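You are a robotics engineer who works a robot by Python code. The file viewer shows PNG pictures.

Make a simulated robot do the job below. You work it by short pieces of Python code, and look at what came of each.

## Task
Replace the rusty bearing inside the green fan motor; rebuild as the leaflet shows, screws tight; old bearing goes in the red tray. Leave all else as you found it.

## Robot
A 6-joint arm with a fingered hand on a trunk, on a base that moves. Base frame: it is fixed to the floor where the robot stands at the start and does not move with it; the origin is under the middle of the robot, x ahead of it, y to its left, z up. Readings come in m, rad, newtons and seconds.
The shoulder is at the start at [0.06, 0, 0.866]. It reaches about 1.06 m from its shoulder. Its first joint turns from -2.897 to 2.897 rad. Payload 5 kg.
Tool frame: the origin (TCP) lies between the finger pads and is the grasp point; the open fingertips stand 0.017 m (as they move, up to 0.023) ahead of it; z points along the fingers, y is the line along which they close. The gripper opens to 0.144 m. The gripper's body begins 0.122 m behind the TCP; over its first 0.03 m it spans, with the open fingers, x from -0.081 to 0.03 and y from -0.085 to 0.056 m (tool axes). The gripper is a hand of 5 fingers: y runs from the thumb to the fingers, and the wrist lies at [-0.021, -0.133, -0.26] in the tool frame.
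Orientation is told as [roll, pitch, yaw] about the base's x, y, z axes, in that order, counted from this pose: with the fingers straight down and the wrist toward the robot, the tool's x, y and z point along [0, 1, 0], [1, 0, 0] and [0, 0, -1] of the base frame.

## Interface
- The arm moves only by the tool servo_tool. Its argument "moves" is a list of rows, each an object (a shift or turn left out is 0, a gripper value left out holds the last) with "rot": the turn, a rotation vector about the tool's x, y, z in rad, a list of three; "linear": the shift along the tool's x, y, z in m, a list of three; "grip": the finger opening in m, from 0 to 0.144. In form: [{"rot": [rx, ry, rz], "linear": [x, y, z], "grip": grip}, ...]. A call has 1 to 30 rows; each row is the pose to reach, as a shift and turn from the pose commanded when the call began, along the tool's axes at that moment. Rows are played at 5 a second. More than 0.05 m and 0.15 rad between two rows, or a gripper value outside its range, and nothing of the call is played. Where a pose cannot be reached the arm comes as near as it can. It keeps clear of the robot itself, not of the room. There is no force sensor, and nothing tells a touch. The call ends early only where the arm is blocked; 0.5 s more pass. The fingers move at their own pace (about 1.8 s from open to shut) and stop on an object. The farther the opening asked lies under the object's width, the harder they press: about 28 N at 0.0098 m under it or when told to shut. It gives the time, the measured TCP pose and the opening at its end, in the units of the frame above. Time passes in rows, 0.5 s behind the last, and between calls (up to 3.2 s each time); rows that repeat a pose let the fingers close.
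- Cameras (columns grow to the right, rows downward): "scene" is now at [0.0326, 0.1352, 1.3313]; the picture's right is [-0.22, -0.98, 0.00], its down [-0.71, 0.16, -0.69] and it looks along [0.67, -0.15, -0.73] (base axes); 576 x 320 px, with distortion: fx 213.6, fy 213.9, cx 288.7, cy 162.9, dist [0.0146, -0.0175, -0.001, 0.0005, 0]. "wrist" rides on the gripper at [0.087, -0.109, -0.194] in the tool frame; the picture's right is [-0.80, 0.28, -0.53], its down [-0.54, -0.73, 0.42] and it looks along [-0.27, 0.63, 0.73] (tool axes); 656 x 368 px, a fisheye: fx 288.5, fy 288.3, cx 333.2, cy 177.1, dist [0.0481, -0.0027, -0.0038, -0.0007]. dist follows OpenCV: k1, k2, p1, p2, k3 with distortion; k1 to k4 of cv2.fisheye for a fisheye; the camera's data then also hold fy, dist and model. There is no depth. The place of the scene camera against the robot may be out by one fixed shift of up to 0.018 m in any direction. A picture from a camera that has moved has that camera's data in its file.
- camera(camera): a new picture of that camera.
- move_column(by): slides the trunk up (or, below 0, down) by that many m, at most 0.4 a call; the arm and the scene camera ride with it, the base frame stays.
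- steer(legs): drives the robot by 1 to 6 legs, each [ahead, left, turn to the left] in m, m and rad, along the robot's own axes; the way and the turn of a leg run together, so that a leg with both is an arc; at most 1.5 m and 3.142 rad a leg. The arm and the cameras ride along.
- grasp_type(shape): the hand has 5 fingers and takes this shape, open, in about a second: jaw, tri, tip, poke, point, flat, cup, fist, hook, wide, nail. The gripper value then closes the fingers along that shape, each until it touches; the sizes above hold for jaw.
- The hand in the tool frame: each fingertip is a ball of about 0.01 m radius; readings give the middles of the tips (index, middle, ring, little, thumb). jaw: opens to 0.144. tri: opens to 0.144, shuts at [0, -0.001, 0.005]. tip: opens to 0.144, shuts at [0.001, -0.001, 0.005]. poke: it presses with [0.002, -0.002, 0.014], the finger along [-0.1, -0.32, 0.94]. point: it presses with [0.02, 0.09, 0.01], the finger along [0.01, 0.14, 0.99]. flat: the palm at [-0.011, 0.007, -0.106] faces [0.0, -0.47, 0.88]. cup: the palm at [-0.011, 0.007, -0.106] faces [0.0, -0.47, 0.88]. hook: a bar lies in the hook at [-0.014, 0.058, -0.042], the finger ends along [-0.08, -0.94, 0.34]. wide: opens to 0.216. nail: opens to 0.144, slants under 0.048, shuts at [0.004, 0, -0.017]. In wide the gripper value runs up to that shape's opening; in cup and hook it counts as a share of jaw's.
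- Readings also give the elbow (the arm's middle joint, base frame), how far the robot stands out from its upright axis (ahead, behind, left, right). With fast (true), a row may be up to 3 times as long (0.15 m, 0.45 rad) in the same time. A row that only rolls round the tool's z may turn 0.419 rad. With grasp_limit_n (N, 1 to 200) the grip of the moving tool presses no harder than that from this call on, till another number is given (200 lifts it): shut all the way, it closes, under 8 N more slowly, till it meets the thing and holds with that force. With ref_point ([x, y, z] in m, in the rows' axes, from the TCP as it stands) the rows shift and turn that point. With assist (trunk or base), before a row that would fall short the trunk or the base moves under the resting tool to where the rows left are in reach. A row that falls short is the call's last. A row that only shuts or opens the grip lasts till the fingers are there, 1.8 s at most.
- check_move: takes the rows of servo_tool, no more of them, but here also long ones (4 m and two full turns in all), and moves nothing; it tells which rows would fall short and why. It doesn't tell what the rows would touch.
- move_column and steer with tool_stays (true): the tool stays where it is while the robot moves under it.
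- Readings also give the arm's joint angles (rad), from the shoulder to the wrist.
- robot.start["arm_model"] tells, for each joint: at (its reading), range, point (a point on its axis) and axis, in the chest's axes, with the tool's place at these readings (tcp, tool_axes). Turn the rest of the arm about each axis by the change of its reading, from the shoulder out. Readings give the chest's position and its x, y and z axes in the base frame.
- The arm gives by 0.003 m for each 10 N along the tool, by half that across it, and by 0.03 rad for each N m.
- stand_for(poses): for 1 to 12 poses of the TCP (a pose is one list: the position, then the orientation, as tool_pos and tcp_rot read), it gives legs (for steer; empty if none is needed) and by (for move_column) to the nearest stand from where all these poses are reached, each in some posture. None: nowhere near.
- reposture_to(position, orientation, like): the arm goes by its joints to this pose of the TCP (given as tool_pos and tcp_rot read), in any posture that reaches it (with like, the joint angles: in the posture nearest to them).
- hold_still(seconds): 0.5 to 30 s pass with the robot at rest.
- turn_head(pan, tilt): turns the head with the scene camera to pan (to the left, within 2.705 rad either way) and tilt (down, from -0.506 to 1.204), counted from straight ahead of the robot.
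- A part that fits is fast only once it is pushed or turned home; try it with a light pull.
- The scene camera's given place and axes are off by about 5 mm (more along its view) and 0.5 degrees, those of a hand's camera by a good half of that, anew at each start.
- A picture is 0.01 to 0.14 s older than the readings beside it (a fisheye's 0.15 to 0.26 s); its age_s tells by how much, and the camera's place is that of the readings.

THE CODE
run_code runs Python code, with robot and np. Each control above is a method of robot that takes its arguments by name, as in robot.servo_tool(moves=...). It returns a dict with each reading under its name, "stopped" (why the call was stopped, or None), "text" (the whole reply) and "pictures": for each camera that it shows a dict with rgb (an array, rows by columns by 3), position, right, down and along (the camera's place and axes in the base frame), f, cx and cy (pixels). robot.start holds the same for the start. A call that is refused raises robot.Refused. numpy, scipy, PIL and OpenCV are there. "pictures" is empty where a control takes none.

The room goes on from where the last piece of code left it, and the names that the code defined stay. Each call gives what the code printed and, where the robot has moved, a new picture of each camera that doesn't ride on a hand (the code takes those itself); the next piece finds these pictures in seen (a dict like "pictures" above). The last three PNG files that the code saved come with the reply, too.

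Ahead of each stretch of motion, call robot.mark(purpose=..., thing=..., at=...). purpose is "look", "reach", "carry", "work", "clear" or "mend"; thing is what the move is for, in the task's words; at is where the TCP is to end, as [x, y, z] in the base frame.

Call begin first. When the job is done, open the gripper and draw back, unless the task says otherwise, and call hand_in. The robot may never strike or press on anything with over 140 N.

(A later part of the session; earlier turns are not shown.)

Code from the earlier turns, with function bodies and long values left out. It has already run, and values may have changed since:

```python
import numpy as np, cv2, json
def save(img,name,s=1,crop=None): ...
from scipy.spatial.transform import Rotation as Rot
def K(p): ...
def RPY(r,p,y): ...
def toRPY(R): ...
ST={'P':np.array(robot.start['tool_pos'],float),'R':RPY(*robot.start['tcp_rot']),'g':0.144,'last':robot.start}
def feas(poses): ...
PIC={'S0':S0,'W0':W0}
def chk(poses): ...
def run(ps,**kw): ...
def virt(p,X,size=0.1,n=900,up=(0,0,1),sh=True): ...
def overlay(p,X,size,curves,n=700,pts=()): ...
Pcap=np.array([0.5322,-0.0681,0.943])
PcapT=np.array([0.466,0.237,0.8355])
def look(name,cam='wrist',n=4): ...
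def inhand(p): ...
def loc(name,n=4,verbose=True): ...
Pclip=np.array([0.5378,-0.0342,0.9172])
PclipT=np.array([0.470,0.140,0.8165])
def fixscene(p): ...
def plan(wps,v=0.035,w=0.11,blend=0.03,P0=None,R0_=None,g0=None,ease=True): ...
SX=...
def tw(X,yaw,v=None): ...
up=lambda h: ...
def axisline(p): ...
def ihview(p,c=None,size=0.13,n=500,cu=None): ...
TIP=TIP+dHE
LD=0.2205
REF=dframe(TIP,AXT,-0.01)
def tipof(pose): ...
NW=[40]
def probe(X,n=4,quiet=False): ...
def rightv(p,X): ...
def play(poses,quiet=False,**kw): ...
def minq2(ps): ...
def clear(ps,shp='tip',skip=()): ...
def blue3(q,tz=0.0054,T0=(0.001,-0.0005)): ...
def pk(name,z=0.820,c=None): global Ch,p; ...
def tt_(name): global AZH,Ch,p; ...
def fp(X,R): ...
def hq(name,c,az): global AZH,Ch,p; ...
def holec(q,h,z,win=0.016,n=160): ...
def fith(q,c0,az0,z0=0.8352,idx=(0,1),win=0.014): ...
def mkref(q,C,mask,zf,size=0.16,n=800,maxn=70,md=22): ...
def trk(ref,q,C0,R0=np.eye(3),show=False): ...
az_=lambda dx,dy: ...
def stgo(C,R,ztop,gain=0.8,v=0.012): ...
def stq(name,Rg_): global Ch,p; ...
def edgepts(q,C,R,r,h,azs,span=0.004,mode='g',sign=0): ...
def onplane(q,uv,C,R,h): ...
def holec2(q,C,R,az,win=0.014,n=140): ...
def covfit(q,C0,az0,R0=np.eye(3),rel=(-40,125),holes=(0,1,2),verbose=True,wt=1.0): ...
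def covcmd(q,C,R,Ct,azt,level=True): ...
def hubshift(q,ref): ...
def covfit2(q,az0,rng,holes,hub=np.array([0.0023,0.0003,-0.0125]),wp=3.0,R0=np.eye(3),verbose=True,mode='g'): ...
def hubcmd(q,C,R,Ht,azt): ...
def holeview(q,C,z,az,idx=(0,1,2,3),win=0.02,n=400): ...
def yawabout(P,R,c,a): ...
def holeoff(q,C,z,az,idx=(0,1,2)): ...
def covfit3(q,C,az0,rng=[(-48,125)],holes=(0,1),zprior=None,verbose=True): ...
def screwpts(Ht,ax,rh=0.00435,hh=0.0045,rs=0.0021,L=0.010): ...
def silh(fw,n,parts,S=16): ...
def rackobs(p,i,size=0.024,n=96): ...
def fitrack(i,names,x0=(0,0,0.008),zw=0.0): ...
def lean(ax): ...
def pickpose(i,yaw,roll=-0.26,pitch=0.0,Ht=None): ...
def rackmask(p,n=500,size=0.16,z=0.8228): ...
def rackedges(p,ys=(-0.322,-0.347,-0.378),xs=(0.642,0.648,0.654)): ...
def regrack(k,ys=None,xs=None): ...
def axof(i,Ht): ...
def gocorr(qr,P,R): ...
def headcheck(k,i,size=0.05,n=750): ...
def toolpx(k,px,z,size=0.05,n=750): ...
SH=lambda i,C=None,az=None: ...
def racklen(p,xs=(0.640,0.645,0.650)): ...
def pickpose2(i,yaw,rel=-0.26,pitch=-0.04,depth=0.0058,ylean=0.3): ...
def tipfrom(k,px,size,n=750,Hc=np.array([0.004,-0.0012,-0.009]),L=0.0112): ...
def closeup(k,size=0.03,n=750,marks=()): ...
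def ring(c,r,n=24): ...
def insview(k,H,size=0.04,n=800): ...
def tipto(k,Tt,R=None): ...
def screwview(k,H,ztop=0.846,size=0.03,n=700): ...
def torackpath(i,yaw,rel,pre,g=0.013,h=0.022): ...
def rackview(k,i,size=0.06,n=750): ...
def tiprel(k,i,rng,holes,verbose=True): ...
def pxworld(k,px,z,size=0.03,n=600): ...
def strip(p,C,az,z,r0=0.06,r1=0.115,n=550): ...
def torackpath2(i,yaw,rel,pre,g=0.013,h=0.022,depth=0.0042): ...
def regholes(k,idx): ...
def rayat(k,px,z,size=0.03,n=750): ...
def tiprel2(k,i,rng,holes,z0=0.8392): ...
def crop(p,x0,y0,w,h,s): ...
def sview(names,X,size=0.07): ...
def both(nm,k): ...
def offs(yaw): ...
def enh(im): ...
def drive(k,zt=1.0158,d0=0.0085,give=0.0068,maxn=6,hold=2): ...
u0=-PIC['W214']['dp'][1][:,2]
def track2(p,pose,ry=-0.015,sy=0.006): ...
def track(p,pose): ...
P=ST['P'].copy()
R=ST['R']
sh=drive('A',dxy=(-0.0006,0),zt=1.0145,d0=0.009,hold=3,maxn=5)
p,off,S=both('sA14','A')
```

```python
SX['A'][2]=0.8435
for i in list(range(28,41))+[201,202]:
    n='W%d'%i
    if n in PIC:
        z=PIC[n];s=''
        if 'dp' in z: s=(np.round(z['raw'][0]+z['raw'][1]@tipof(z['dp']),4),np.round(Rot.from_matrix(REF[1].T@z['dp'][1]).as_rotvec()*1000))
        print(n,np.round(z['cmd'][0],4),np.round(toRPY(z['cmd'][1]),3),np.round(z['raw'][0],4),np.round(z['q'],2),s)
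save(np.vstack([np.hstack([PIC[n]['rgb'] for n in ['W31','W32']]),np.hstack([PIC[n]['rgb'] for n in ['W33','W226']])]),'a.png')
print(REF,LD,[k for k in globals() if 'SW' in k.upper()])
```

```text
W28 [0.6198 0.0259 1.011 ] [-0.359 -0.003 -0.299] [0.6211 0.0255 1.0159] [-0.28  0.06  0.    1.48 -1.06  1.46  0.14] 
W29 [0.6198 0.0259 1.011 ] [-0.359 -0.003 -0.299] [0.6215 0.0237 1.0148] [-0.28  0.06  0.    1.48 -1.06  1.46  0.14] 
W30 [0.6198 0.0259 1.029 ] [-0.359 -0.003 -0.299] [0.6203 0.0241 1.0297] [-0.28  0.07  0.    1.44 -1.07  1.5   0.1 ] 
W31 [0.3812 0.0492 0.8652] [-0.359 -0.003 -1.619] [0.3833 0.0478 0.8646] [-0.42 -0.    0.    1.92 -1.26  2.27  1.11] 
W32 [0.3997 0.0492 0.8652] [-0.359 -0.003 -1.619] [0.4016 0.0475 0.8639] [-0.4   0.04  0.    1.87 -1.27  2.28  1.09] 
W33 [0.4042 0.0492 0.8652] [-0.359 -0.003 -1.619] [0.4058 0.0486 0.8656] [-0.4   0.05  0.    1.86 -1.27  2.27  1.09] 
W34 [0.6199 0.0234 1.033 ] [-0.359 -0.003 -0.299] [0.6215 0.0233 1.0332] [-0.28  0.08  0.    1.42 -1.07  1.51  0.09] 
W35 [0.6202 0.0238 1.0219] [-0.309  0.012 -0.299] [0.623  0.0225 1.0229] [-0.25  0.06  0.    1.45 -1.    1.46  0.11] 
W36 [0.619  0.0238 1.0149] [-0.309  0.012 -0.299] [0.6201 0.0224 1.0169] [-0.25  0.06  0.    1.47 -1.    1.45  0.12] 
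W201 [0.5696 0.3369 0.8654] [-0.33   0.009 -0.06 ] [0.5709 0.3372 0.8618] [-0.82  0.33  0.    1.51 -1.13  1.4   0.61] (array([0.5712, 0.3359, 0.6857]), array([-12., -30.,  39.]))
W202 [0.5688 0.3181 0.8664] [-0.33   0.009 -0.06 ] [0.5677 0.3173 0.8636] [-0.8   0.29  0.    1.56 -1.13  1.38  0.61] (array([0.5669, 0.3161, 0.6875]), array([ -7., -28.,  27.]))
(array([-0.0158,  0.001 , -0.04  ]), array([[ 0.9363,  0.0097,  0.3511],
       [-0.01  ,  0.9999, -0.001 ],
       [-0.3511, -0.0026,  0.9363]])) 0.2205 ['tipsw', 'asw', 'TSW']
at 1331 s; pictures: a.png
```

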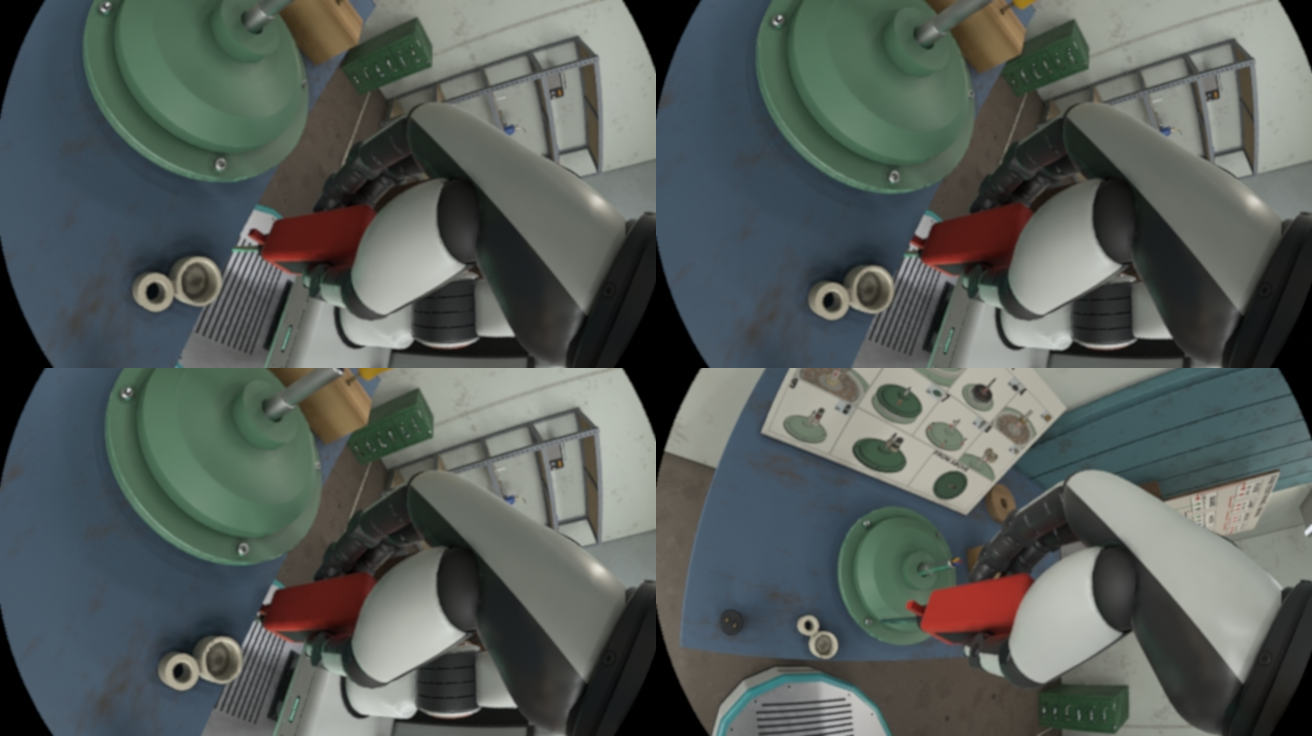

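```python
for n in PIC:
    z=PIC[n]
    if 'cmd' in z and np.linalg.norm(z['cmd'][0][:2]-SX['H'][:2])<0.012 and z['cmd'][0][2]>0.95:
        s=''
        if 'dp' in z: s=(np.round(z['raw'][0]+z['raw'][1]@tipof(z['dp']),4),np.round(Rot.from_matrix(REF[1].T@z['dp'][1]).as_rotvec()*1000))
        print(n,np.round(z['cmd'][0],4),np.round(toRPY(z['cmd'][1]),3),np.round(z['q'],2),s)
wps=[tw((0.395,0.052,0.878),-0.85),tw((0.381,0.05,0.79),-1.25),tw((0.381,0.05,0.689),-1.70)]
ps=plan(wps,blend=0.03,v=0.035,w=0.13);print(len(ps),feas(ps),minq2(ps));clear(ps,'tri',skip=('red',));print(chk(ps)['text'][:300])
for P_,R_,g_ in ps: print(np.round(P_+R_@TIP,3),round(toRPY(R_)[2],2))
```

```text
W14 [ 0.58  -0.217  1.07 ] [-0.35  -0.002  0.   ] [ 0.37 -0.07  0.    1.49 -0.36  1.17 -0.8 ] 
W15 [ 0.5785 -0.215   0.981 ] [-0.35  -0.002  0.127] [ 0.42 -0.11  0.    1.74 -0.13  0.92 -0.95] 
W16 [ 0.5785 -0.215   0.981 ] [-0.35  -0.002  0.127] [ 0.42 -0.11  0.    1.74 -0.13  0.92 -0.95] 
W17 [ 0.5785 -0.215   1.066 ] [-0.35  -0.002  0.127] [ 0.42 -0.08  0.    1.5  -0.22  1.18 -1.  ] 
W68 [ 0.581  -0.2185  1.0501] [-0.285  0.02   0.271] [ 0.49 -0.02  0.    1.48 -0.07  1.25 -1.26] (array([ 0.5819, -0.2212,  0.8778]), array([-21., -90., 142.]))
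W69 [ 0.5803 -0.2151  0.9797] [-0.285  0.02   0.271] [ 0.48 -0.05  0.    1.68  0.03  1.05 -1.25] (array([ 0.5819, -0.219 ,  0.8058]), array([ -29., -101.,  138.]))
W70 [ 0.5795 -0.2138  1.069 ] [-0.355  0.005  0.17 ] [ 0.42 -0.08  0.    1.5  -0.21  1.18 -1.05] (array([ 0.5818, -0.2193,  0.8904]), array([-13., -28.,  33.]))
DR1 [ 0.579 -0.216  1.075] [-0.35   0.     0.135] [ 0.42 -0.08  0.    1.48 -0.23  1.2  -1.02] 
DR2 [ 0.5803 -0.2126  0.981 ] [-0.355  0.005  0.17 ] [ 0.41 -0.11  0.    1.74 -0.12  0.93 -1.  ] 
12 (np.float64(6.857778921731411e-06), np.float64(0.09621390887274277), np.float64(0.12813676831214194), array([-0.4052,  0.0209,  0.    ,  1.9025, -1.2558,  2.3032,  1.1704])) -0.2138972000885019
leaf 35 mm@0 [-21, -133, -260]
every row is in reach
fingertips at the last pose, as now bent (base frame): [[0.39, 0.023, 0.854], [0.367, 0.022, 0.862], [0.382, 0.057, 0.963], [0.369, 0.061, 0.975], [0.381, 0.08, 0.861]]
[0.463 0.063 0.882] -0.61
[0.433 0.058 0.88 ] -0.72
[0.408 0.054 0.876] -0.82
[0.393 0.052 0.859] -0.94
[0.388 0.051 0.833] -1.05
[0.384 0.05  0.807] -1.17
[0.382 0.05  0.781] -1.29
[0.381 0.05  0.754] -1.41
[0.381 0.05  0.728] -1.53
[0.381 0.05  0.701] -1.65
[0.381 0.05  0.691] -1.69
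[0.381 0.05  0.689] -1.7
at 1331 s; pictures: scene
```

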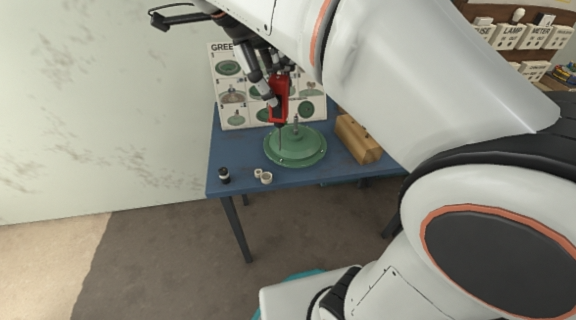

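```python
wps=[tw((0.393,0.052,0.878),-0.85),tw((0.379,0.05,0.79),-1.25),tw((0.379,0.05,0.689),-1.70)]
ps=plan(wps,blend=0.03,v=0.035,w=0.13)
robot.mark(purpose='carry',thing="driver to the table edge to set its direction switch back",at=ps[-1][0].tolist())
run(ps)
p,off=probe(np.array([0.379,0.05,0.689]),n=6)
def swview(n):
    q=inhand(PIC[n]);return virt(q,np.array([0.035,0,0.06]),0.1,500,up=u0)[0]
save(np.hstack([swview('W31'),swview('W33'),swview('W%d'%NW[0])]),'a.png');save(p['rgb'],'b.png')
```

```text
t 1333.9 pos [0.3818, 0.0478, 0.8628] rot [-0.342, -0.01, -1.702] w 0.034 | err mm [-0.5 -1.7 -0.6] mrad [ 3. -1. -2.] stopped None
W227 patches 1 tip off [-1.3  5.9  0.1] give [ 0.  -1.6 -1. ] seat in hand [  54.  -13. -171.] tilt [ 5. 44.] yaw -1.7022 1.4
at 1334 s; pictures: scene, a.png, b.png
```

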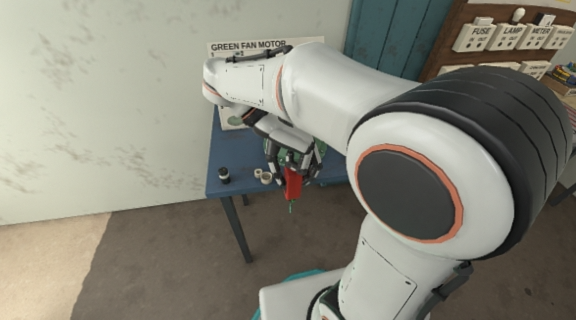

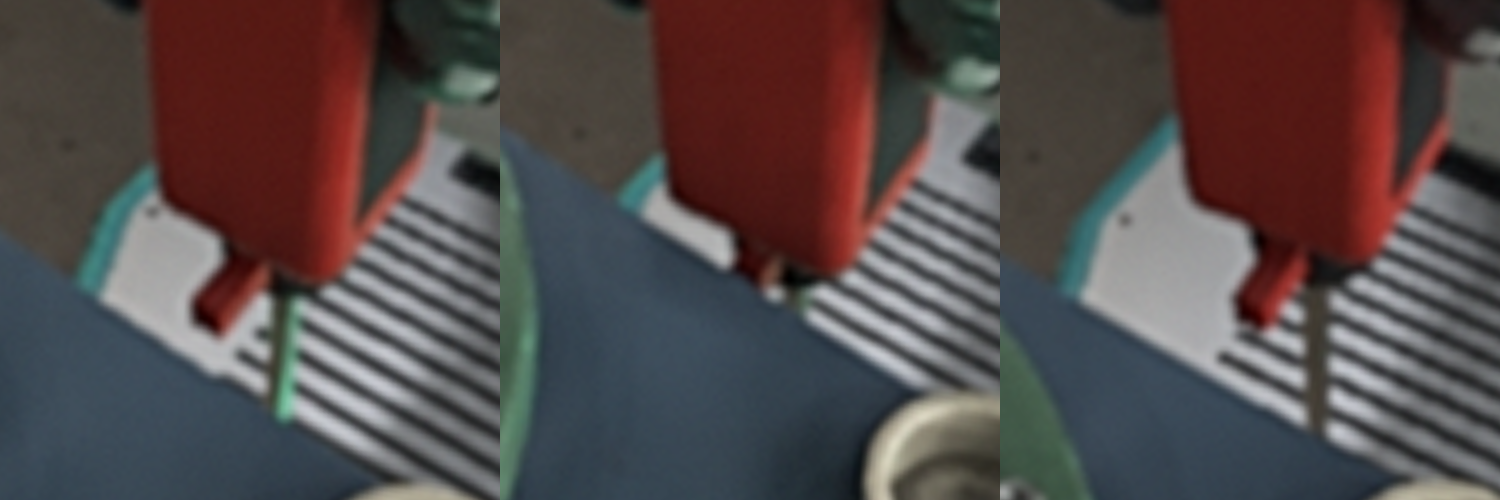

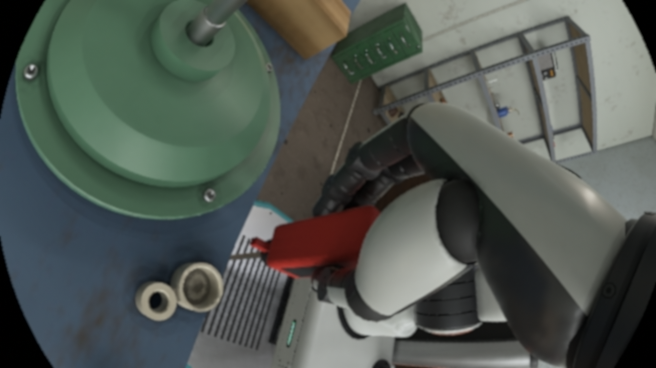

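```python
P=ST['P'].copy();R=ST['R']
robot.mark(purpose='work',thing="set the driver's direction switch back as found",at=(P+[0.025,0,0]).tolist())
run([(P+[d,0,0],R,None) for d in (0.007,0.013,0.018,0.022,0.0245)])
p,off=probe(np.array([0.379,0.05,0.689]),n=6)
save(np.hstack([swview('W32'),swview('W33'),swview('W%d'%NW[0])]),'a.png')
print(ST['last']['fingertips'])
```

```text
t 1335.4 pos [0.4063, 0.0498, 0.8625] rot [-0.344, -0.01, -1.7] w 0.0334 | err mm [-0.5  0.3 -0.9] mrad [3. 1. 0.] stopped None
W228 patches 2 tip off [20.6  9.6  0.3] give [-0.7 -0.2 -0.4] seat in hand [  70.  -14. -199.] tilt [ 2. 59.] yaw -1.7003 0.8
[[0.0118, 0.0236, 0.0058], [-0.0118, 0.0285, 0.0062], [-0.036, -0.0058, -0.0929], [-0.0535, -0.0076, -0.0998], [-0.0099, -0.0297, 0.0025]]
at 1335 s; pictures: scene, a.png
```

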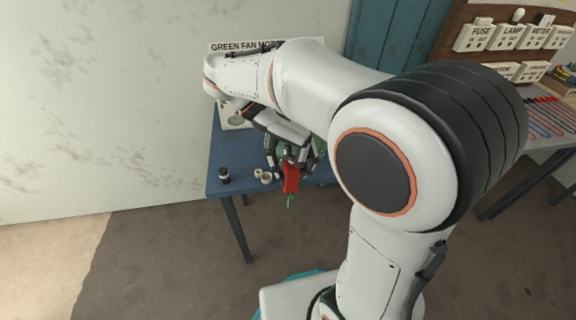

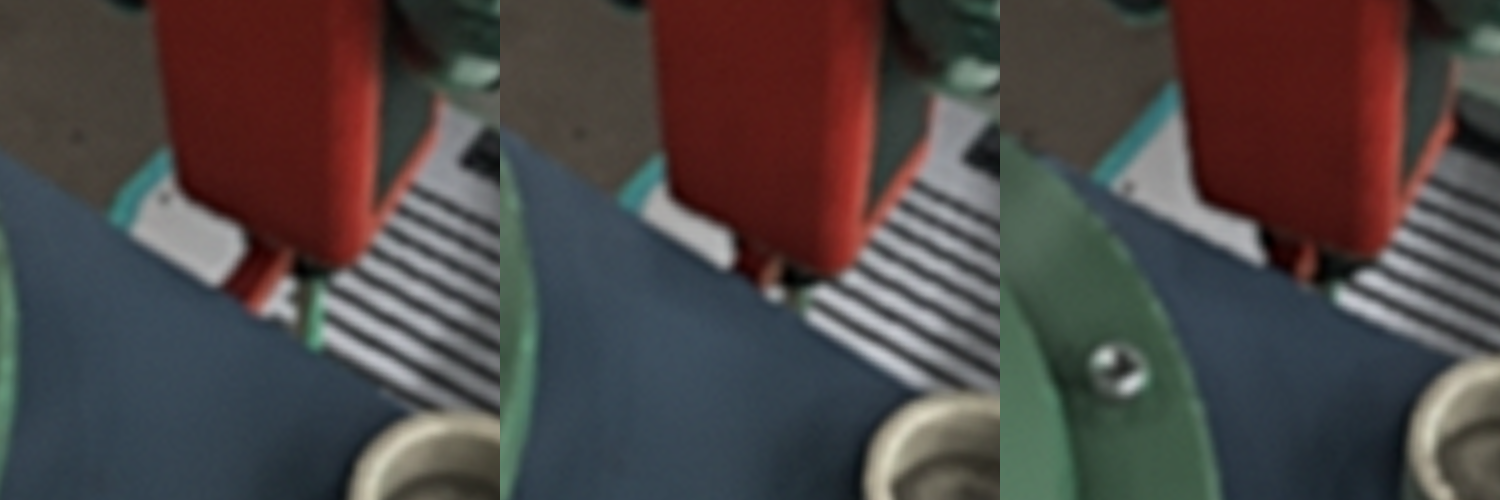

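```python
S=fixscene(look('sSW','scene',10))
save(np.hstack([virt(S,np.array([0.4,0.05,0.78]),0.16,600)[0]]),'a.png')
H=SX['H']
yH=0.15-0.19
wps=[tw((0.381,0.058,0.70),-1.68,0.02),tw((0.383,0.05,0.79),-1.25),tw((0.40,0.0,0.895),-0.8),tw((0.50,-0.11,0.90),-0.35),tw((H[0],H[1]+0.03,0.90),yH),tw((H[0],H[1],0.884),yH,0.015)]
ps=plan(wps,blend=0.02,v=0.035,w=0.13);print(len(ps),feas(ps),minq2(ps));clear(ps,'tri',skip=('red',));print(chk(ps)['text'][:300])
for P_,R_,g_ in ps: print(np.round(P_+R_@TIP,3),np.round(P_,3),np.round(toRPY(R_),2))
```

```text
20 (np.float64(9.591839956278038e-06), np.float64(0.09430047326614015), np.float64(0.20174677736500657), array([ 0.353 , -0.1308,  0.    ,  1.6044, -0.3446,  1.0404, -0.6739])) -0.34909533360491324
leaf 35 mm@1 [-21, -133, -260]
every row is in reach
fingertips at the last pose, as now bent (base frame): [[0.605, -0.201, 1.05], [0.608, -0.224, 1.058], [0.567, -0.212, 1.156], [0.563, -0.226, 1.168], [0.549, -0.218, 1.056]]
[0.391 0.059 0.695] [0.397 0.054 0.869] [-0.34 -0.04 -1.69]
[0.381 0.057 0.711] [0.388 0.058 0.885] [-0.34 -0.07 -1.63]
[0.382 0.055 0.737] [0.388 0.056 0.911] [-0.34 -0.07 -1.5 ]
[0.382 0.052 0.763] [0.389 0.055 0.937] [-0.34 -0.07 -1.38]
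[0.384 0.048 0.791] [0.39  0.051 0.965] [-0.34 -0.07 -1.25]
[0.388 0.036 0.819] [0.393 0.04  0.993] [-0.34 -0.07 -1.13]
[0.392 0.022 0.848] [0.398 0.027 1.022] [-0.34 -0.07 -1.  ]
[0.397 0.008 0.878] [0.402 0.013 1.051] [-0.34 -0.07 -0.88]
[ 0.41  -0.011  0.895] [ 0.414 -0.005  1.069] [-0.34 -0.07 -0.76]
[ 0.433 -0.036  0.897] [ 0.436 -0.03   1.071] [-0.34 -0.07 -0.65]
[ 0.456 -0.062  0.898] [ 0.459 -0.055  1.072] [-0.34 -0.07 -0.55]
[ 0.479 -0.087  0.899] [ 0.481 -0.081  1.073] [-0.34 -0.07 -0.44]
[ 0.503 -0.112  0.9  ] [ 0.504 -0.106  1.074] [-0.34 -0.07 -0.34]
[ 0.528 -0.136  0.9  ] [ 0.528 -0.129  1.074] [-0.34 -0.07 -0.24]
[ 0.553 -0.16   0.9  ] [ 0.553 -0.153  1.074] [-0.34 -0.07 -0.15]
[ 0.573 -0.18   0.9  ] [ 0.573 -0.173  1.074] [-0.34 -0.07 -0.05]
[ 0.58  -0.196  0.895] [ 0.58  -0.189  1.069] [-0.34 -0.07 -0.04]
[ 0.581 -0.21   0.887] [ 0.58  -0.203  1.061] [-0.34 -0.07 -0.04]
[ 0.581 -0.215  0.884] [ 0.58  -0.208  1.058] [-0.34 -0.07 -0.04]
[ 0.581 -0.216  0.884] [ 0.58  -0.209  1.058] [-0.34 -0.07 -0.04]
at 1335 s; pictures: scene, a.png
```

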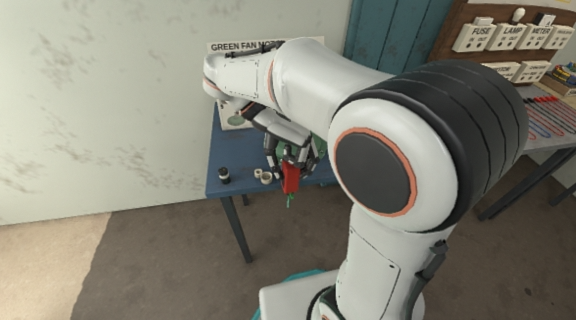

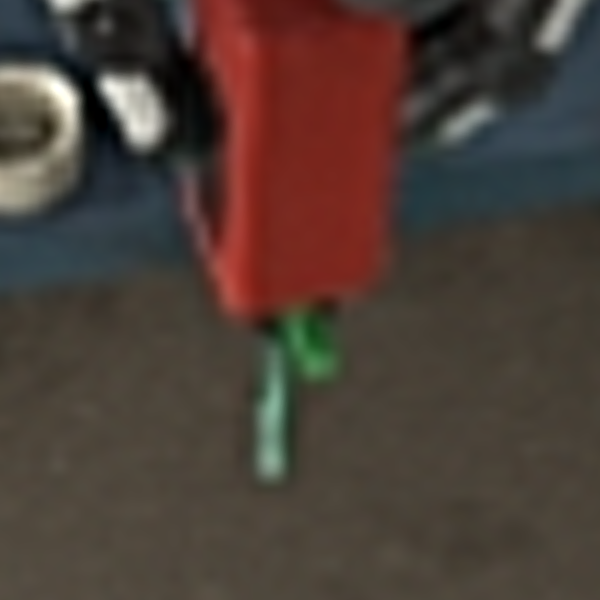

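```python
robot.mark(purpose='carry',thing='red driver back to its hole in the block',at=tw((H[0],H[1],0.807),yH)[0].tolist())
run(ps)
p,off=probe(H,n=6);S=fixscene(look('sH20','scene',8))
save(np.hstack([overlay(p,H+up(.008),0.05,[axisline(p)],500,[H]),ihview(p),overlay(S,H+up(0.02),0.1,[axisline(p)],500,[H])]),'a.png')
save(np.hstack([overlay(PIC['W68'],H+up(.008),0.05,[],500,[H]),swview('W%d'%NW[0]),swview('W70')]),'b.png')
print(ST['last']['fingertips'],rightv(p,H),rightv(S,H))
```

```text
t 1340.3 pos [0.5786, -0.2079, 1.057] rot [-0.339, -0.066, -0.042] w 0.0339 | err mm [-1.6  1.1 -1. ] mrad [-2.  5. -2.] stopped None
W229 patches 51 tip off [ 0.1 -0.4 11.9] give [-1.1 -1.1  0.3] seat in hand [  58.  -20. -200.] tilt [ 9. -6.] yaw -0.0413 0.85
[[0.0118, 0.0236, 0.0058], [-0.0107, 0.0289, 0.0045], [-0.036, -0.0058, -0.0929], [-0.0535, -0.0076, -0.0998], [-0.0091, -0.0299, 0.0026]] [-0.8159 -0.5782] [-0.5378 -0.8431]
at 1340 s; pictures: scene, a.png, b.png
```

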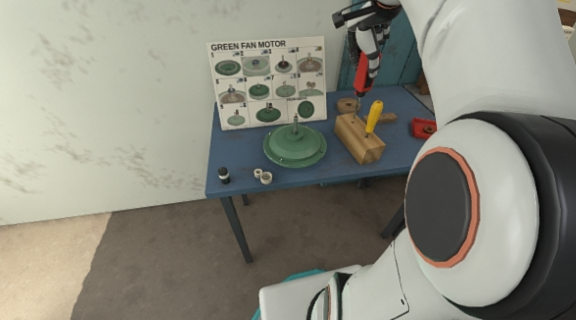

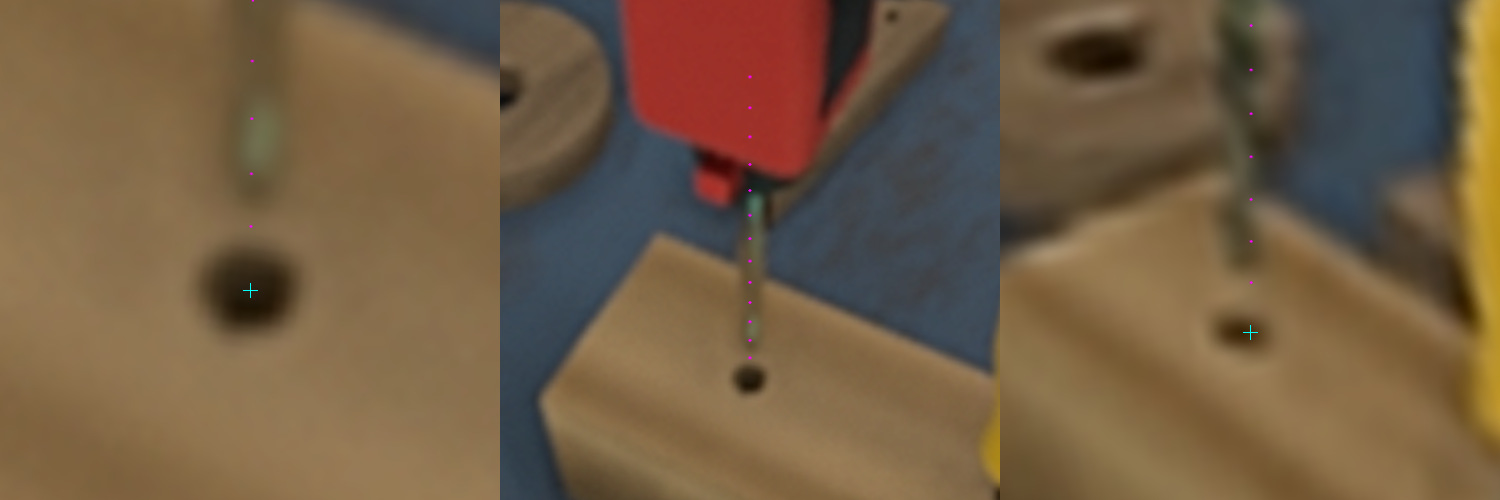

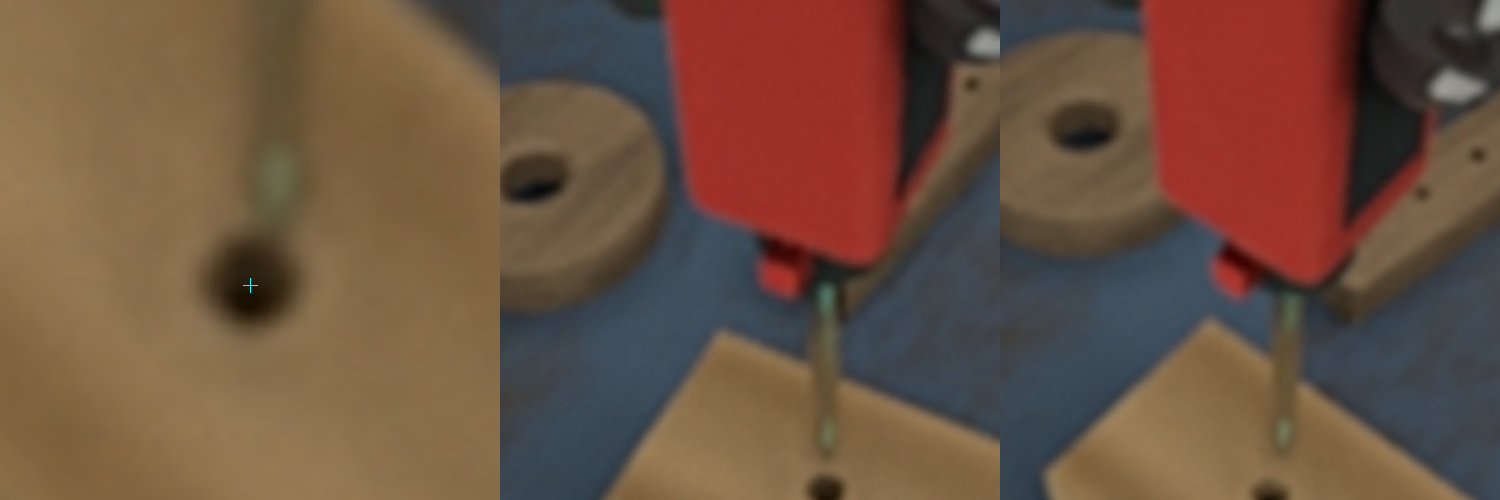

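```python
P=ST['P'].copy();R=ST['R']
d0=np.array([0.0002,0.0005,0])
r=run([(P+d0+up(-d),R,None) for d in (0.006,0.012,0.018,0.026)])
assert r['tool_pos'][2]-ST['P'][2]<0.0025
r=run([(P+d0+up(-d),R,None) for d in (0.042,0.058,0.07,0.076,0.078)])
p,off=probe(H,n=6)
save(np.hstack([overlay(p,H+up(.02),0.1,[axisline(p)],500,[H]),overlay(PIC['DR2'],H+up(.02),0.1,[],500,[H]),overlay(PIC['W69'],H+up(.02),0.1,[],500,[H])]),'a.png')
```

```text
t 1341.5 pos [0.5801, -0.2088, 1.0302] rot [-0.339, -0.064, -0.042] w 0.0337 | err mm [-0.3 -0.3 -1.8] mrad [-2.  7. -2.] stopped None
t 1342.8 pos [0.5797, -0.2091, 0.98] rot [-0.339, -0.066, -0.042] w 0.0335 | err mm [-0.7 -0.6  0. ] mrad [-2.  5. -2.] stopped None
W230 patches 36 tip off [  1.    0.1 -66.6] give [-0.9 -0.9  0.1] seat in hand [  52.  -22. -164.] tilt [13. -6.] yaw -0.0406 1.4
at 1343 s; pictures: scene, a.png
```

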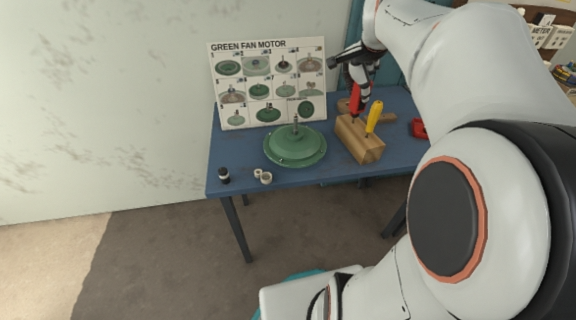

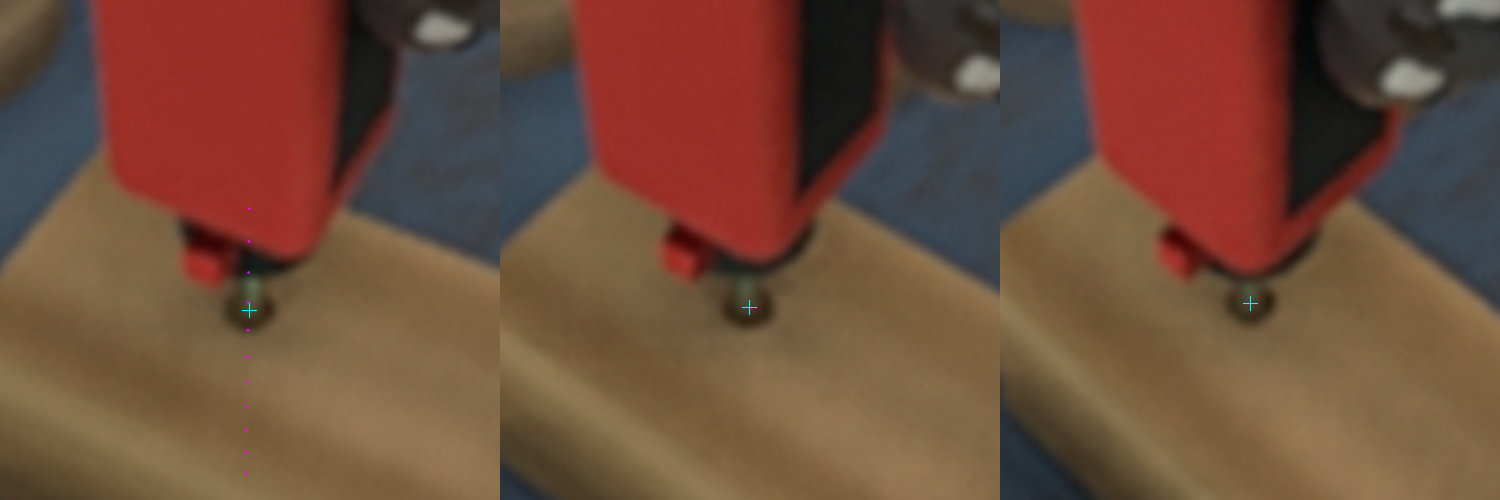

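```python
for i in range(1,15):
    n='W%d'%i
    if n in PIC:
        z=PIC[n]
        print(n,np.round(z['tcp'],4),np.round(toRPY(z['Rt']),3),'cmd' in z and np.round(z['cmd'][0],4),z['tips'][[0,1,4]].tolist())
ns=[n for n in ['W5','W6','W7','W8','W9','W10','W11','W12','W13'] if n in PIC]
ims=[]
for n in ns:
    im=np.ascontiguousarray(PIC[n]['rgb']).copy();cv2.putText(im,n,(5,20),0,0.7,(255,255,0),2);ims.append(im)
while len(ims)%3: ims.append(ims[0]*0)
save(np.vstack([np.hstack(ims[i:i+3]) for i in range(0,len(ims),3)]),'a.png')
print(Pcap,Pclip,PcapT,PclipT)
```

```text
W1 [0.6004 0.2139 0.8528] [0.131 0.003 0.249] [0.599  0.2134 0.854 ] [[0.0029, 0.0317, -0.0103], [-0.0118, -0.0029, -0.0829], [0.0024, -0.0319, -0.012]]
W2 [ 0.5112 -0.0586  1.0576] [-0.001 -0.    -0.001] [ 0.5112 -0.0586  1.0576] [[0.0118, 0.0393, 0.0062], [-0.012, 0.0383, 0.0063], [0.0011, -0.0406, 0.0043]]
W3 [ 0.533  -0.068   0.9446] [ 0.003 -0.001 -0.18 ] [ 0.5322 -0.0681  0.943 ] [[0.0119, 0.0345, 0.0065], [-0.0116, 0.0351, 0.0059], [0.0002, -0.0363, 0.0053]]
W4 [ 0.5333 -0.0685  0.9445] [ 0.001 -0.001 -0.18 ] [ 0.5322 -0.0681  0.943 ] [[0.013, 0.0199, 0.0065], [-0.0125, 0.0178, 0.0049], [0.0, -0.0208, 0.0035]]
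W5 [ 0.5322 -0.07    0.9732] [ 0.002 -0.003 -0.179] [ 0.5322 -0.0681  0.973 ] [[0.0137, 0.0193, 0.0057], [-0.0125, 0.0178, 0.0049], [0.0, -0.0208, 0.0035]]
W6 [0.4666 0.2364 0.85  ] [ 0.001  0.002 -0.494] [0.466  0.237  0.8475] [[0.0126, 0.0202, 0.007], [-0.0125, 0.0178, 0.0049], [0.0012, -0.0205, 0.0037]]
W7 [0.4664 0.2359 0.8352] [ 0.004 -0.    -0.496] [0.466 0.237 0.834] [[0.0119, 0.0352, 0.0051], [-0.0118, 0.0339, 0.0055], [0.0003, -0.0375, 0.0035]]
W8 [ 0.5339 -0.066   1.    ] [ 0.    -0.004 -0.179] [ 0.533 -0.066  1.   ] [[0.0125, 0.0376, 0.0053], [-0.0117, 0.0383, 0.0057], [0.0004, -0.0393, 0.0039]]
W9 [ 0.5395 -0.0341  0.9212] [ 0.003 -0.004 -0.003] [ 0.5378 -0.0342  0.9195] [[0.0116, 0.0327, 0.0047], [-0.0129, 0.0332, 0.0051], [0.0, -0.0344, 0.0042]]
W10 [ 0.5386 -0.0353  0.9185] [ 0.003 -0.004 -0.003] [ 0.5378 -0.0342  0.9172] [[0.0121, 0.0165, 0.0049], [-0.0127, 0.0182, 0.0035], [0.0002, -0.0177, 0.0032]]
W11 [ 0.5385 -0.0347  0.9379] [ 0.003 -0.004 -0.003] [ 0.5378 -0.0342  0.9372] [[0.0121, 0.0165, 0.0049], [-0.0126, 0.0176, 0.005], [0.0003, -0.0173, 0.0029]]
W12 [0.4699 0.1399 0.8276] [ 0.002  0.003 -0.596] [0.47   0.14   0.8265] [[0.0135, 0.0166, 0.0053], [-0.0126, 0.0176, 0.005], [-0.0001, -0.0182, 0.0035]]
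W13 [0.4697 0.1397 0.817 ] [ 0.002  0.003 -0.596] [0.47   0.14   0.8165] [[0.0118, 0.033, 0.0062], [-0.0127, 0.033, 0.0063], [-0.0002, -0.0355, 0.0035]]
W14 [ 0.5812 -0.2184  1.0697] [-0.351 -0.003  0.003] [ 0.58  -0.217  1.07 ] [[0.0128, 0.044, 0.0063], [-0.0116, 0.0434, 0.006], [0.0001, -0.0465, 0.0042]]
[ 0.5322 -0.0681  0.943 ] [ 0.5378 -0.0342  0.9172] [0.466 0.237 0.834] [0.47   0.14   0.8165]
at 1343 s; pictures: a.png
```

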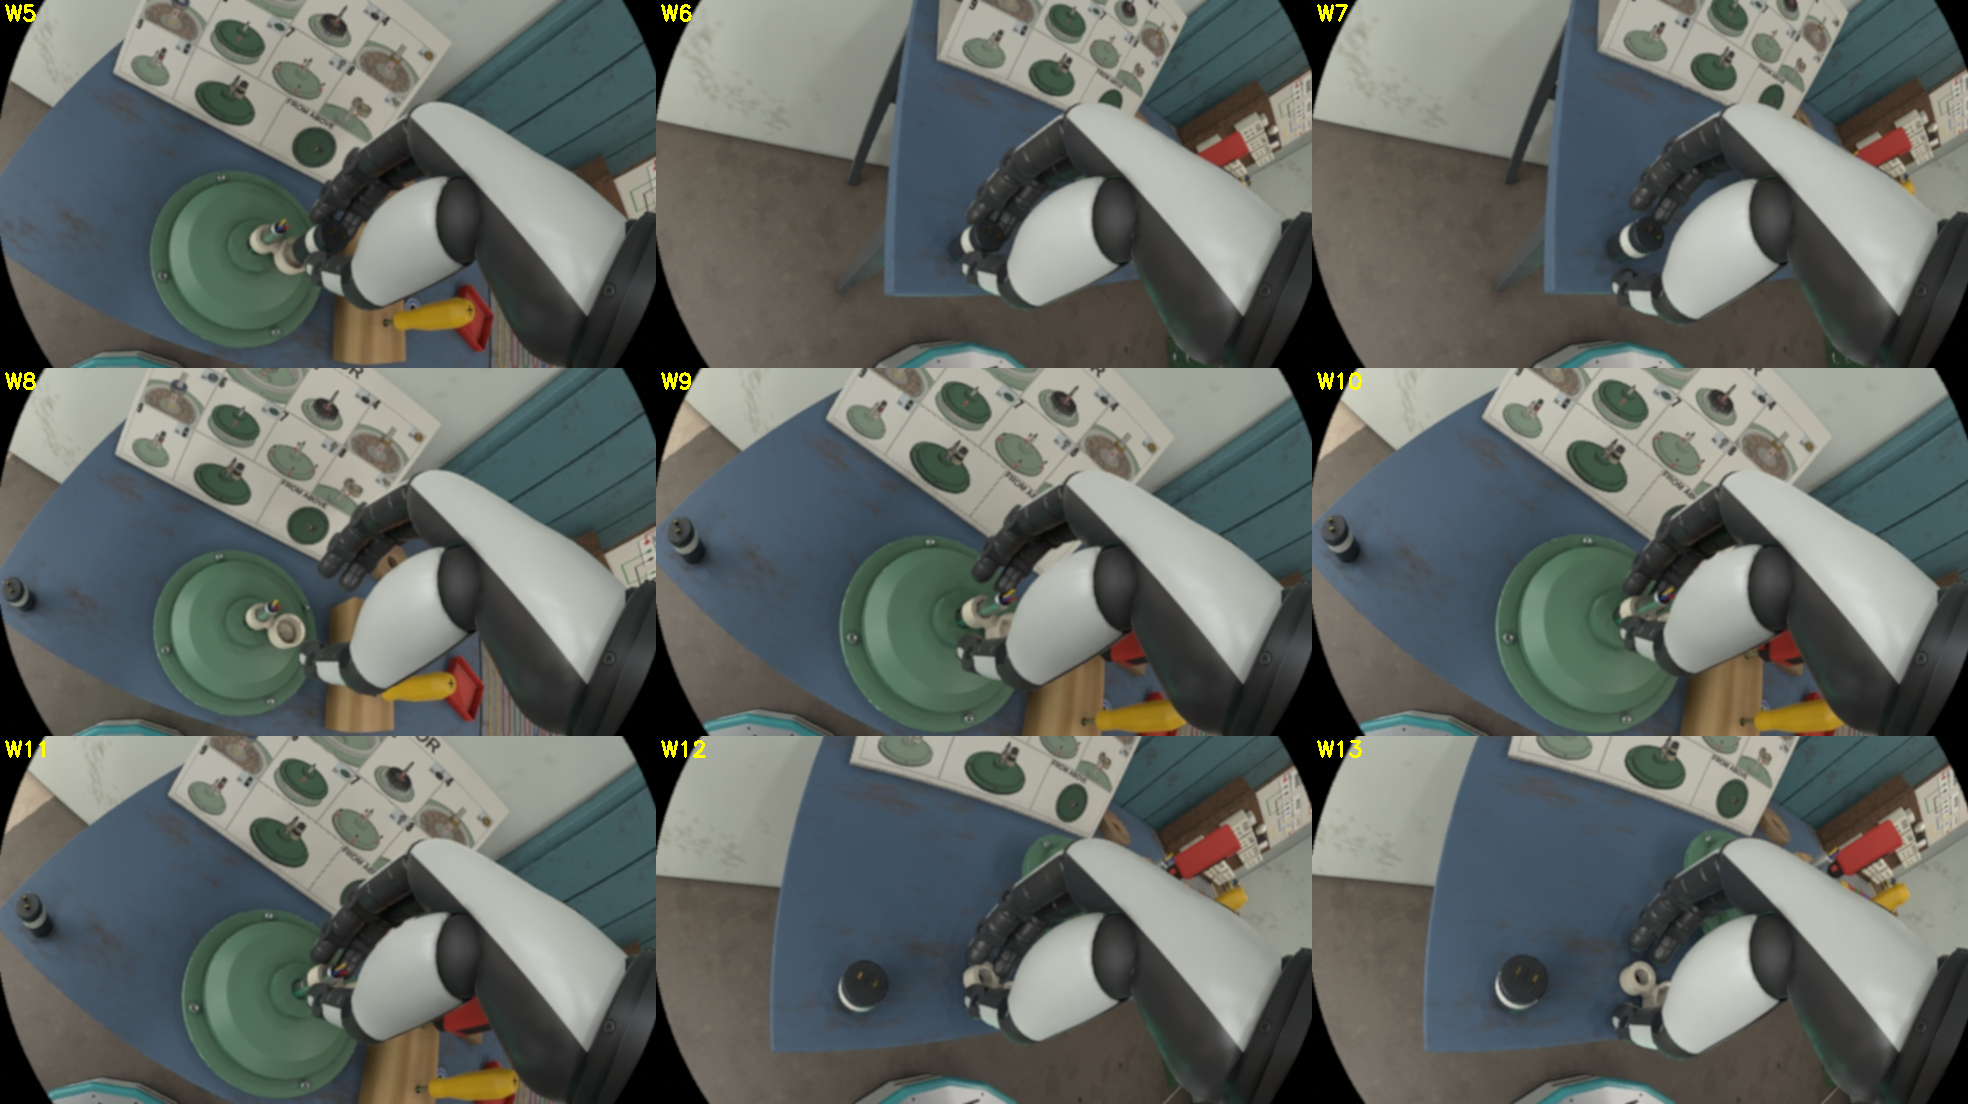

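```python
a=[virt(PIC['W227'],np.array([0.458,0.128,0.815]),0.09,500)[0],virt(PIC['W8'],np.array([0.538,-0.05,0.92]),0.1,500)[0],virt(PIC['W226'],np.array([0.5537,0,0.92]),0.1,500)[0]]
def leafpt(y,z): return np.array([0.72+0.55*(z-0.8),y,z])
b=[virt(PIC['W213'],leafpt(0.2,0.85),0.14,500)[0],virt(PIC['W8'],leafpt(0.08,0.85),0.16,500)[0],virt(PIC['W8'],leafpt(-0.06,0.89),0.2,500)[0]]
save(np.vstack([np.hstack(a),np.hstack(b)]),'a.png')
```

```text
at 1343 s; pictures: a.png
```

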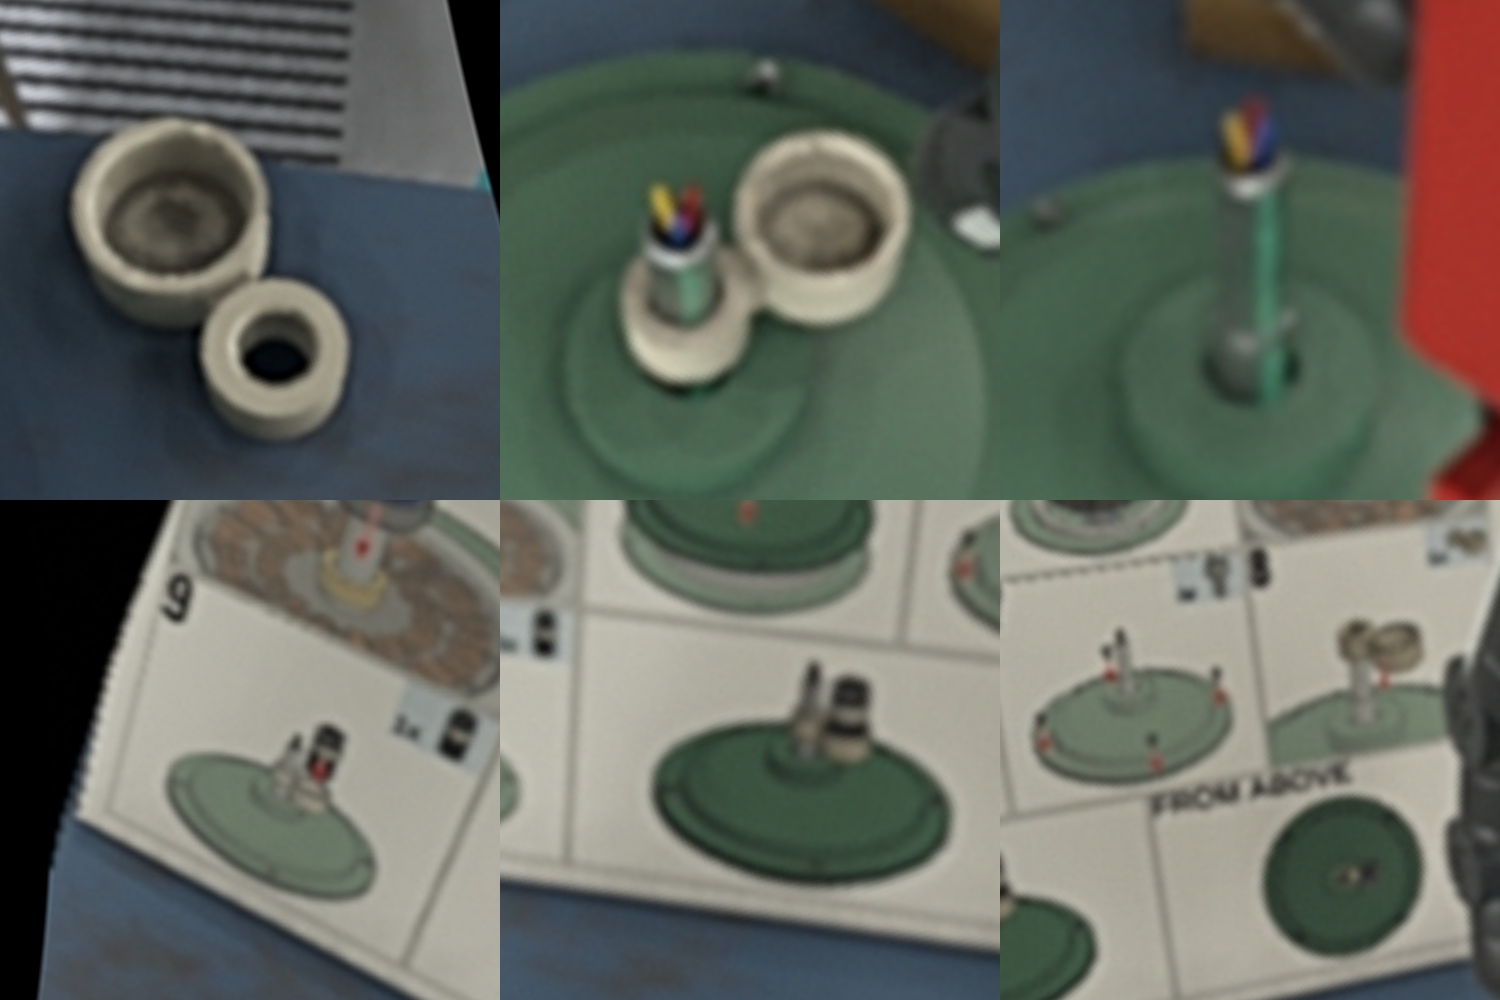

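```python
P=ST['P'].copy();R=ST['R']
robot.mark(purpose='clear',thing='let go of the red driver',at=(P+up(0.095)).tolist())
r=play([(P,R,0.058)]*3)
Rc=RPY(0,0,-0.6)
wps=[(P+up(0.095),R,0.058,0.03),(np.array([0.535,-0.04,1.04]),RPY(-0.15,-0.02,-0.3),0.05),(np.array([0.474,0.132,0.94]),Rc,0.048),(np.array([0.470,0.140,0.862]),Rc,0.046,0.028)]
ps=plan(wps,blend=0.02,v=0.042,w=0.13);print(len(ps),feas(ps),minq2(ps));clear(ps,'tri');print(chk(ps)['text'][:100])
for P_,R_,g_ in ps: print(np.round(P_,3),np.round(toRPY(R_),2),g_)
p=loc('W231',4)
save(p['rgb'],'a.png')
```

```text
t 1344.6 pos [0.58, -0.209, 0.9799] rot [-0.34, -0.07, -0.043] w 0.0587 | err mm [-0.4 -0.5 -0.1] mrad [-3.  1. -3.] stopped None
18 (np.float64(6.199901836554088e-06), np.float64(0.08449134128208101), np.float64(0.17670664912142572), array([-0.6007, -0.2541,  0.    ,  2.155 , -1.0408,  1.2808,  1.1242])) -0.3194216004346343
shaft 27 mm@10 [-12, 35, 5]; dome 26 mm@17 [-12, 48, -14]; flange 17 mm@17 [-12, 34, 5]; clip 30 mm@17 [0, -34, 4]; red 4 mm@0 [0, -40, 4]; yel 19 mm@0 [0, -54, -24]; leaf 35 mm@0 [-21, -133, -260]
every row is in reach
fingertips at the last pose, as now bent (base frame): [[0.509, 0.128, 0.856],
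[ 0.58  -0.208  0.997] [-0.34 -0.07 -0.04] 0.058
[ 0.58  -0.208  1.025] [-0.34 -0.07 -0.04] 0.058
[ 0.58  -0.208  1.054] [-0.34 -0.07 -0.04] 0.058
[ 0.577 -0.197  1.072] [-0.33 -0.07 -0.05] 0.05756158530224227
[ 0.568 -0.162  1.065] [-0.28 -0.06 -0.11] 0.05577912515893318
[ 0.558 -0.124  1.057] [-0.24 -0.05 -0.17] 0.05399666501562408
[ 0.548 -0.087  1.05 ] [-0.2  -0.04 -0.23] 0.052214204872314984
[ 0.537 -0.049  1.042] [-0.16 -0.02 -0.29] 0.05043174472900589
[ 0.526 -0.015  1.026] [-0.13 -0.02 -0.34] 0.049711205801794084
[0.515 0.018 1.007] [-0.1  -0.02 -0.4 ] 0.04933010098691602
[0.503 0.05  0.987] [-0.07 -0.02 -0.46] 0.04894899617203797
[0.491 0.083 0.968] [-0.04 -0.01 -0.52] 0.048567891357159915
[0.48  0.116 0.949] [-0.01 -0.   -0.57] 0.048186786542281854
[0.474 0.133 0.928] [ 0.   0.  -0.6] 0.04765663178680397
[0.472 0.136 0.9  ] [ 0.   0.  -0.6] 0.046983204231192593
[0.471 0.139 0.874] [ 0.   0.  -0.6] 0.04630977667558123
[0.47  0.14  0.864] [ 0.   0.  -0.6] 0.04604040565333668
[0.47  0.14  0.862] [ 0.   0.  -0.6] 0.046
W231 36 pose [ 0.5806 -0.2095  0.9798] [-0.338  -0.0723 -0.04  ] vs cmd [ 0.2 -1.  -0.1] [-1.5 -1.3  0.3]
at 1345 s; pictures: scene, a.png
```

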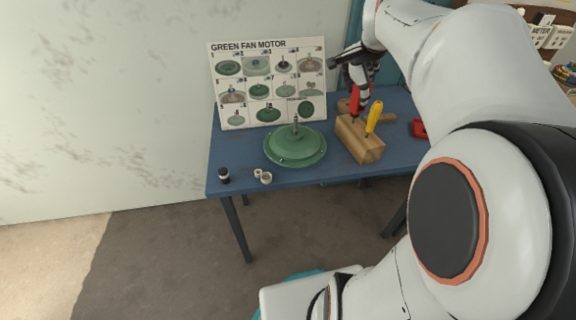

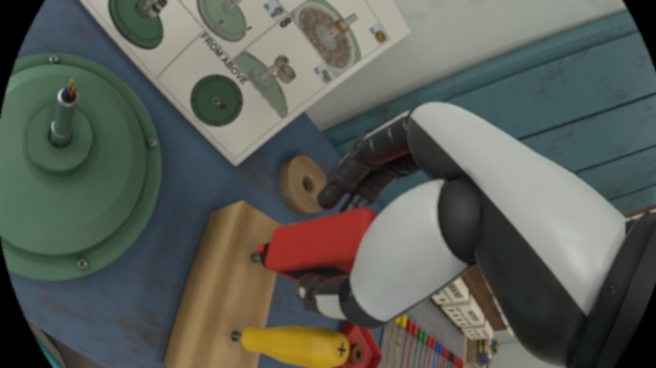

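```python
for yw in (-0.6,-0.5,-0.4):
    for g_ in (0.046,0.04):
        print(yw,g_,end=' ');clear([(np.array([0.470,0.140,0.8165]),RPY(0,0,yw),g_)],'tri',skip=('leaf',))
Rc=RPY(0,0,-0.55)
wps=[(P+up(0.095),R,0.058,0.03),(np.array([0.535,-0.04,1.045]),RPY(-0.15,-0.02,-0.3),0.05),(np.array([0.474,0.132,0.945]),Rc,0.044),(np.array([0.470,0.140,0.858]),Rc,0.04,0.028)]
ps=plan(wps,blend=0.02,v=0.042,w=0.13)
robot.mark(purpose='reach',thing='capacitor clip',at=[0.470,0.140,0.8165])
run(ps)
p=loc('W232',8)
save(np.hstack([virt(p,np.array([0.465,0.133,0.82]),0.1,700)[0],virt(p,np.array([0.5537,0,0.9]),0.26,700)[0]]),'a.png');save(p['rgb'],'b.png')
```

```text
-0.6 0.046 dome 18 mm@0 [-12, 48, -14]; flange -3 mm@0 [-12, 48, -14]; table 2 mm@0 [0, -34, 4]; clip 11 mm@0 [0, -34, 4]
-0.6 0.04 dome 20 mm@0 [-12, 46, -13]; flange -1 mm@0 [-12, 46, -13]; table 2 mm@0 [0, -30, 4]; clip 8 mm@0 [0, -30, 4]
-0.5 0.046 dome 19 mm@0 [-12, 48, -14]; flange -1 mm@0 [-12, 48, -14]; table 2 mm@0 [0, -34, 4]; clip 11 mm@0 [0, -34, 4]
-0.5 0.04 dome 21 mm@0 [-12, 46, -13]; flange 1 mm@0 [-12, 46, -13]; table 2 mm@0 [0, -30, 4]; clip 8 mm@0 [0, -30, 4]
-0.4 0.046 dome 22 mm@0 [-12, 48, -14]; flange 1 mm@0 [-12, 48, -14]; table 2 mm@0 [0, -34, 4]; clip 8 mm@0 [0, -34, 4]
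-0.4 0.04 dome 23 mm@0 [-12, 46, -13]; flange 3 mm@0 [-12, 46, -13]; table 2 mm@0 [0, -30, 4]; clip 6 mm@0 [0, -30, 4]
t 1349.1 pos [0.4688, 0.1406, 0.8583] rot [0.002, 0.001, -0.549] w 0.042 | err mm [-1.2  0.6  0.3] mrad [ 2. -0.  1.] stopped None
W232 38 pose [0.4679 0.1413 0.8564] [ 0.0022 -0.0005 -0.5486] vs cmd [-2.1  1.3 -1.6] [ 1.7 -1.6  1.4]
at 1349 s; pictures: scene, a.png, b.png
```

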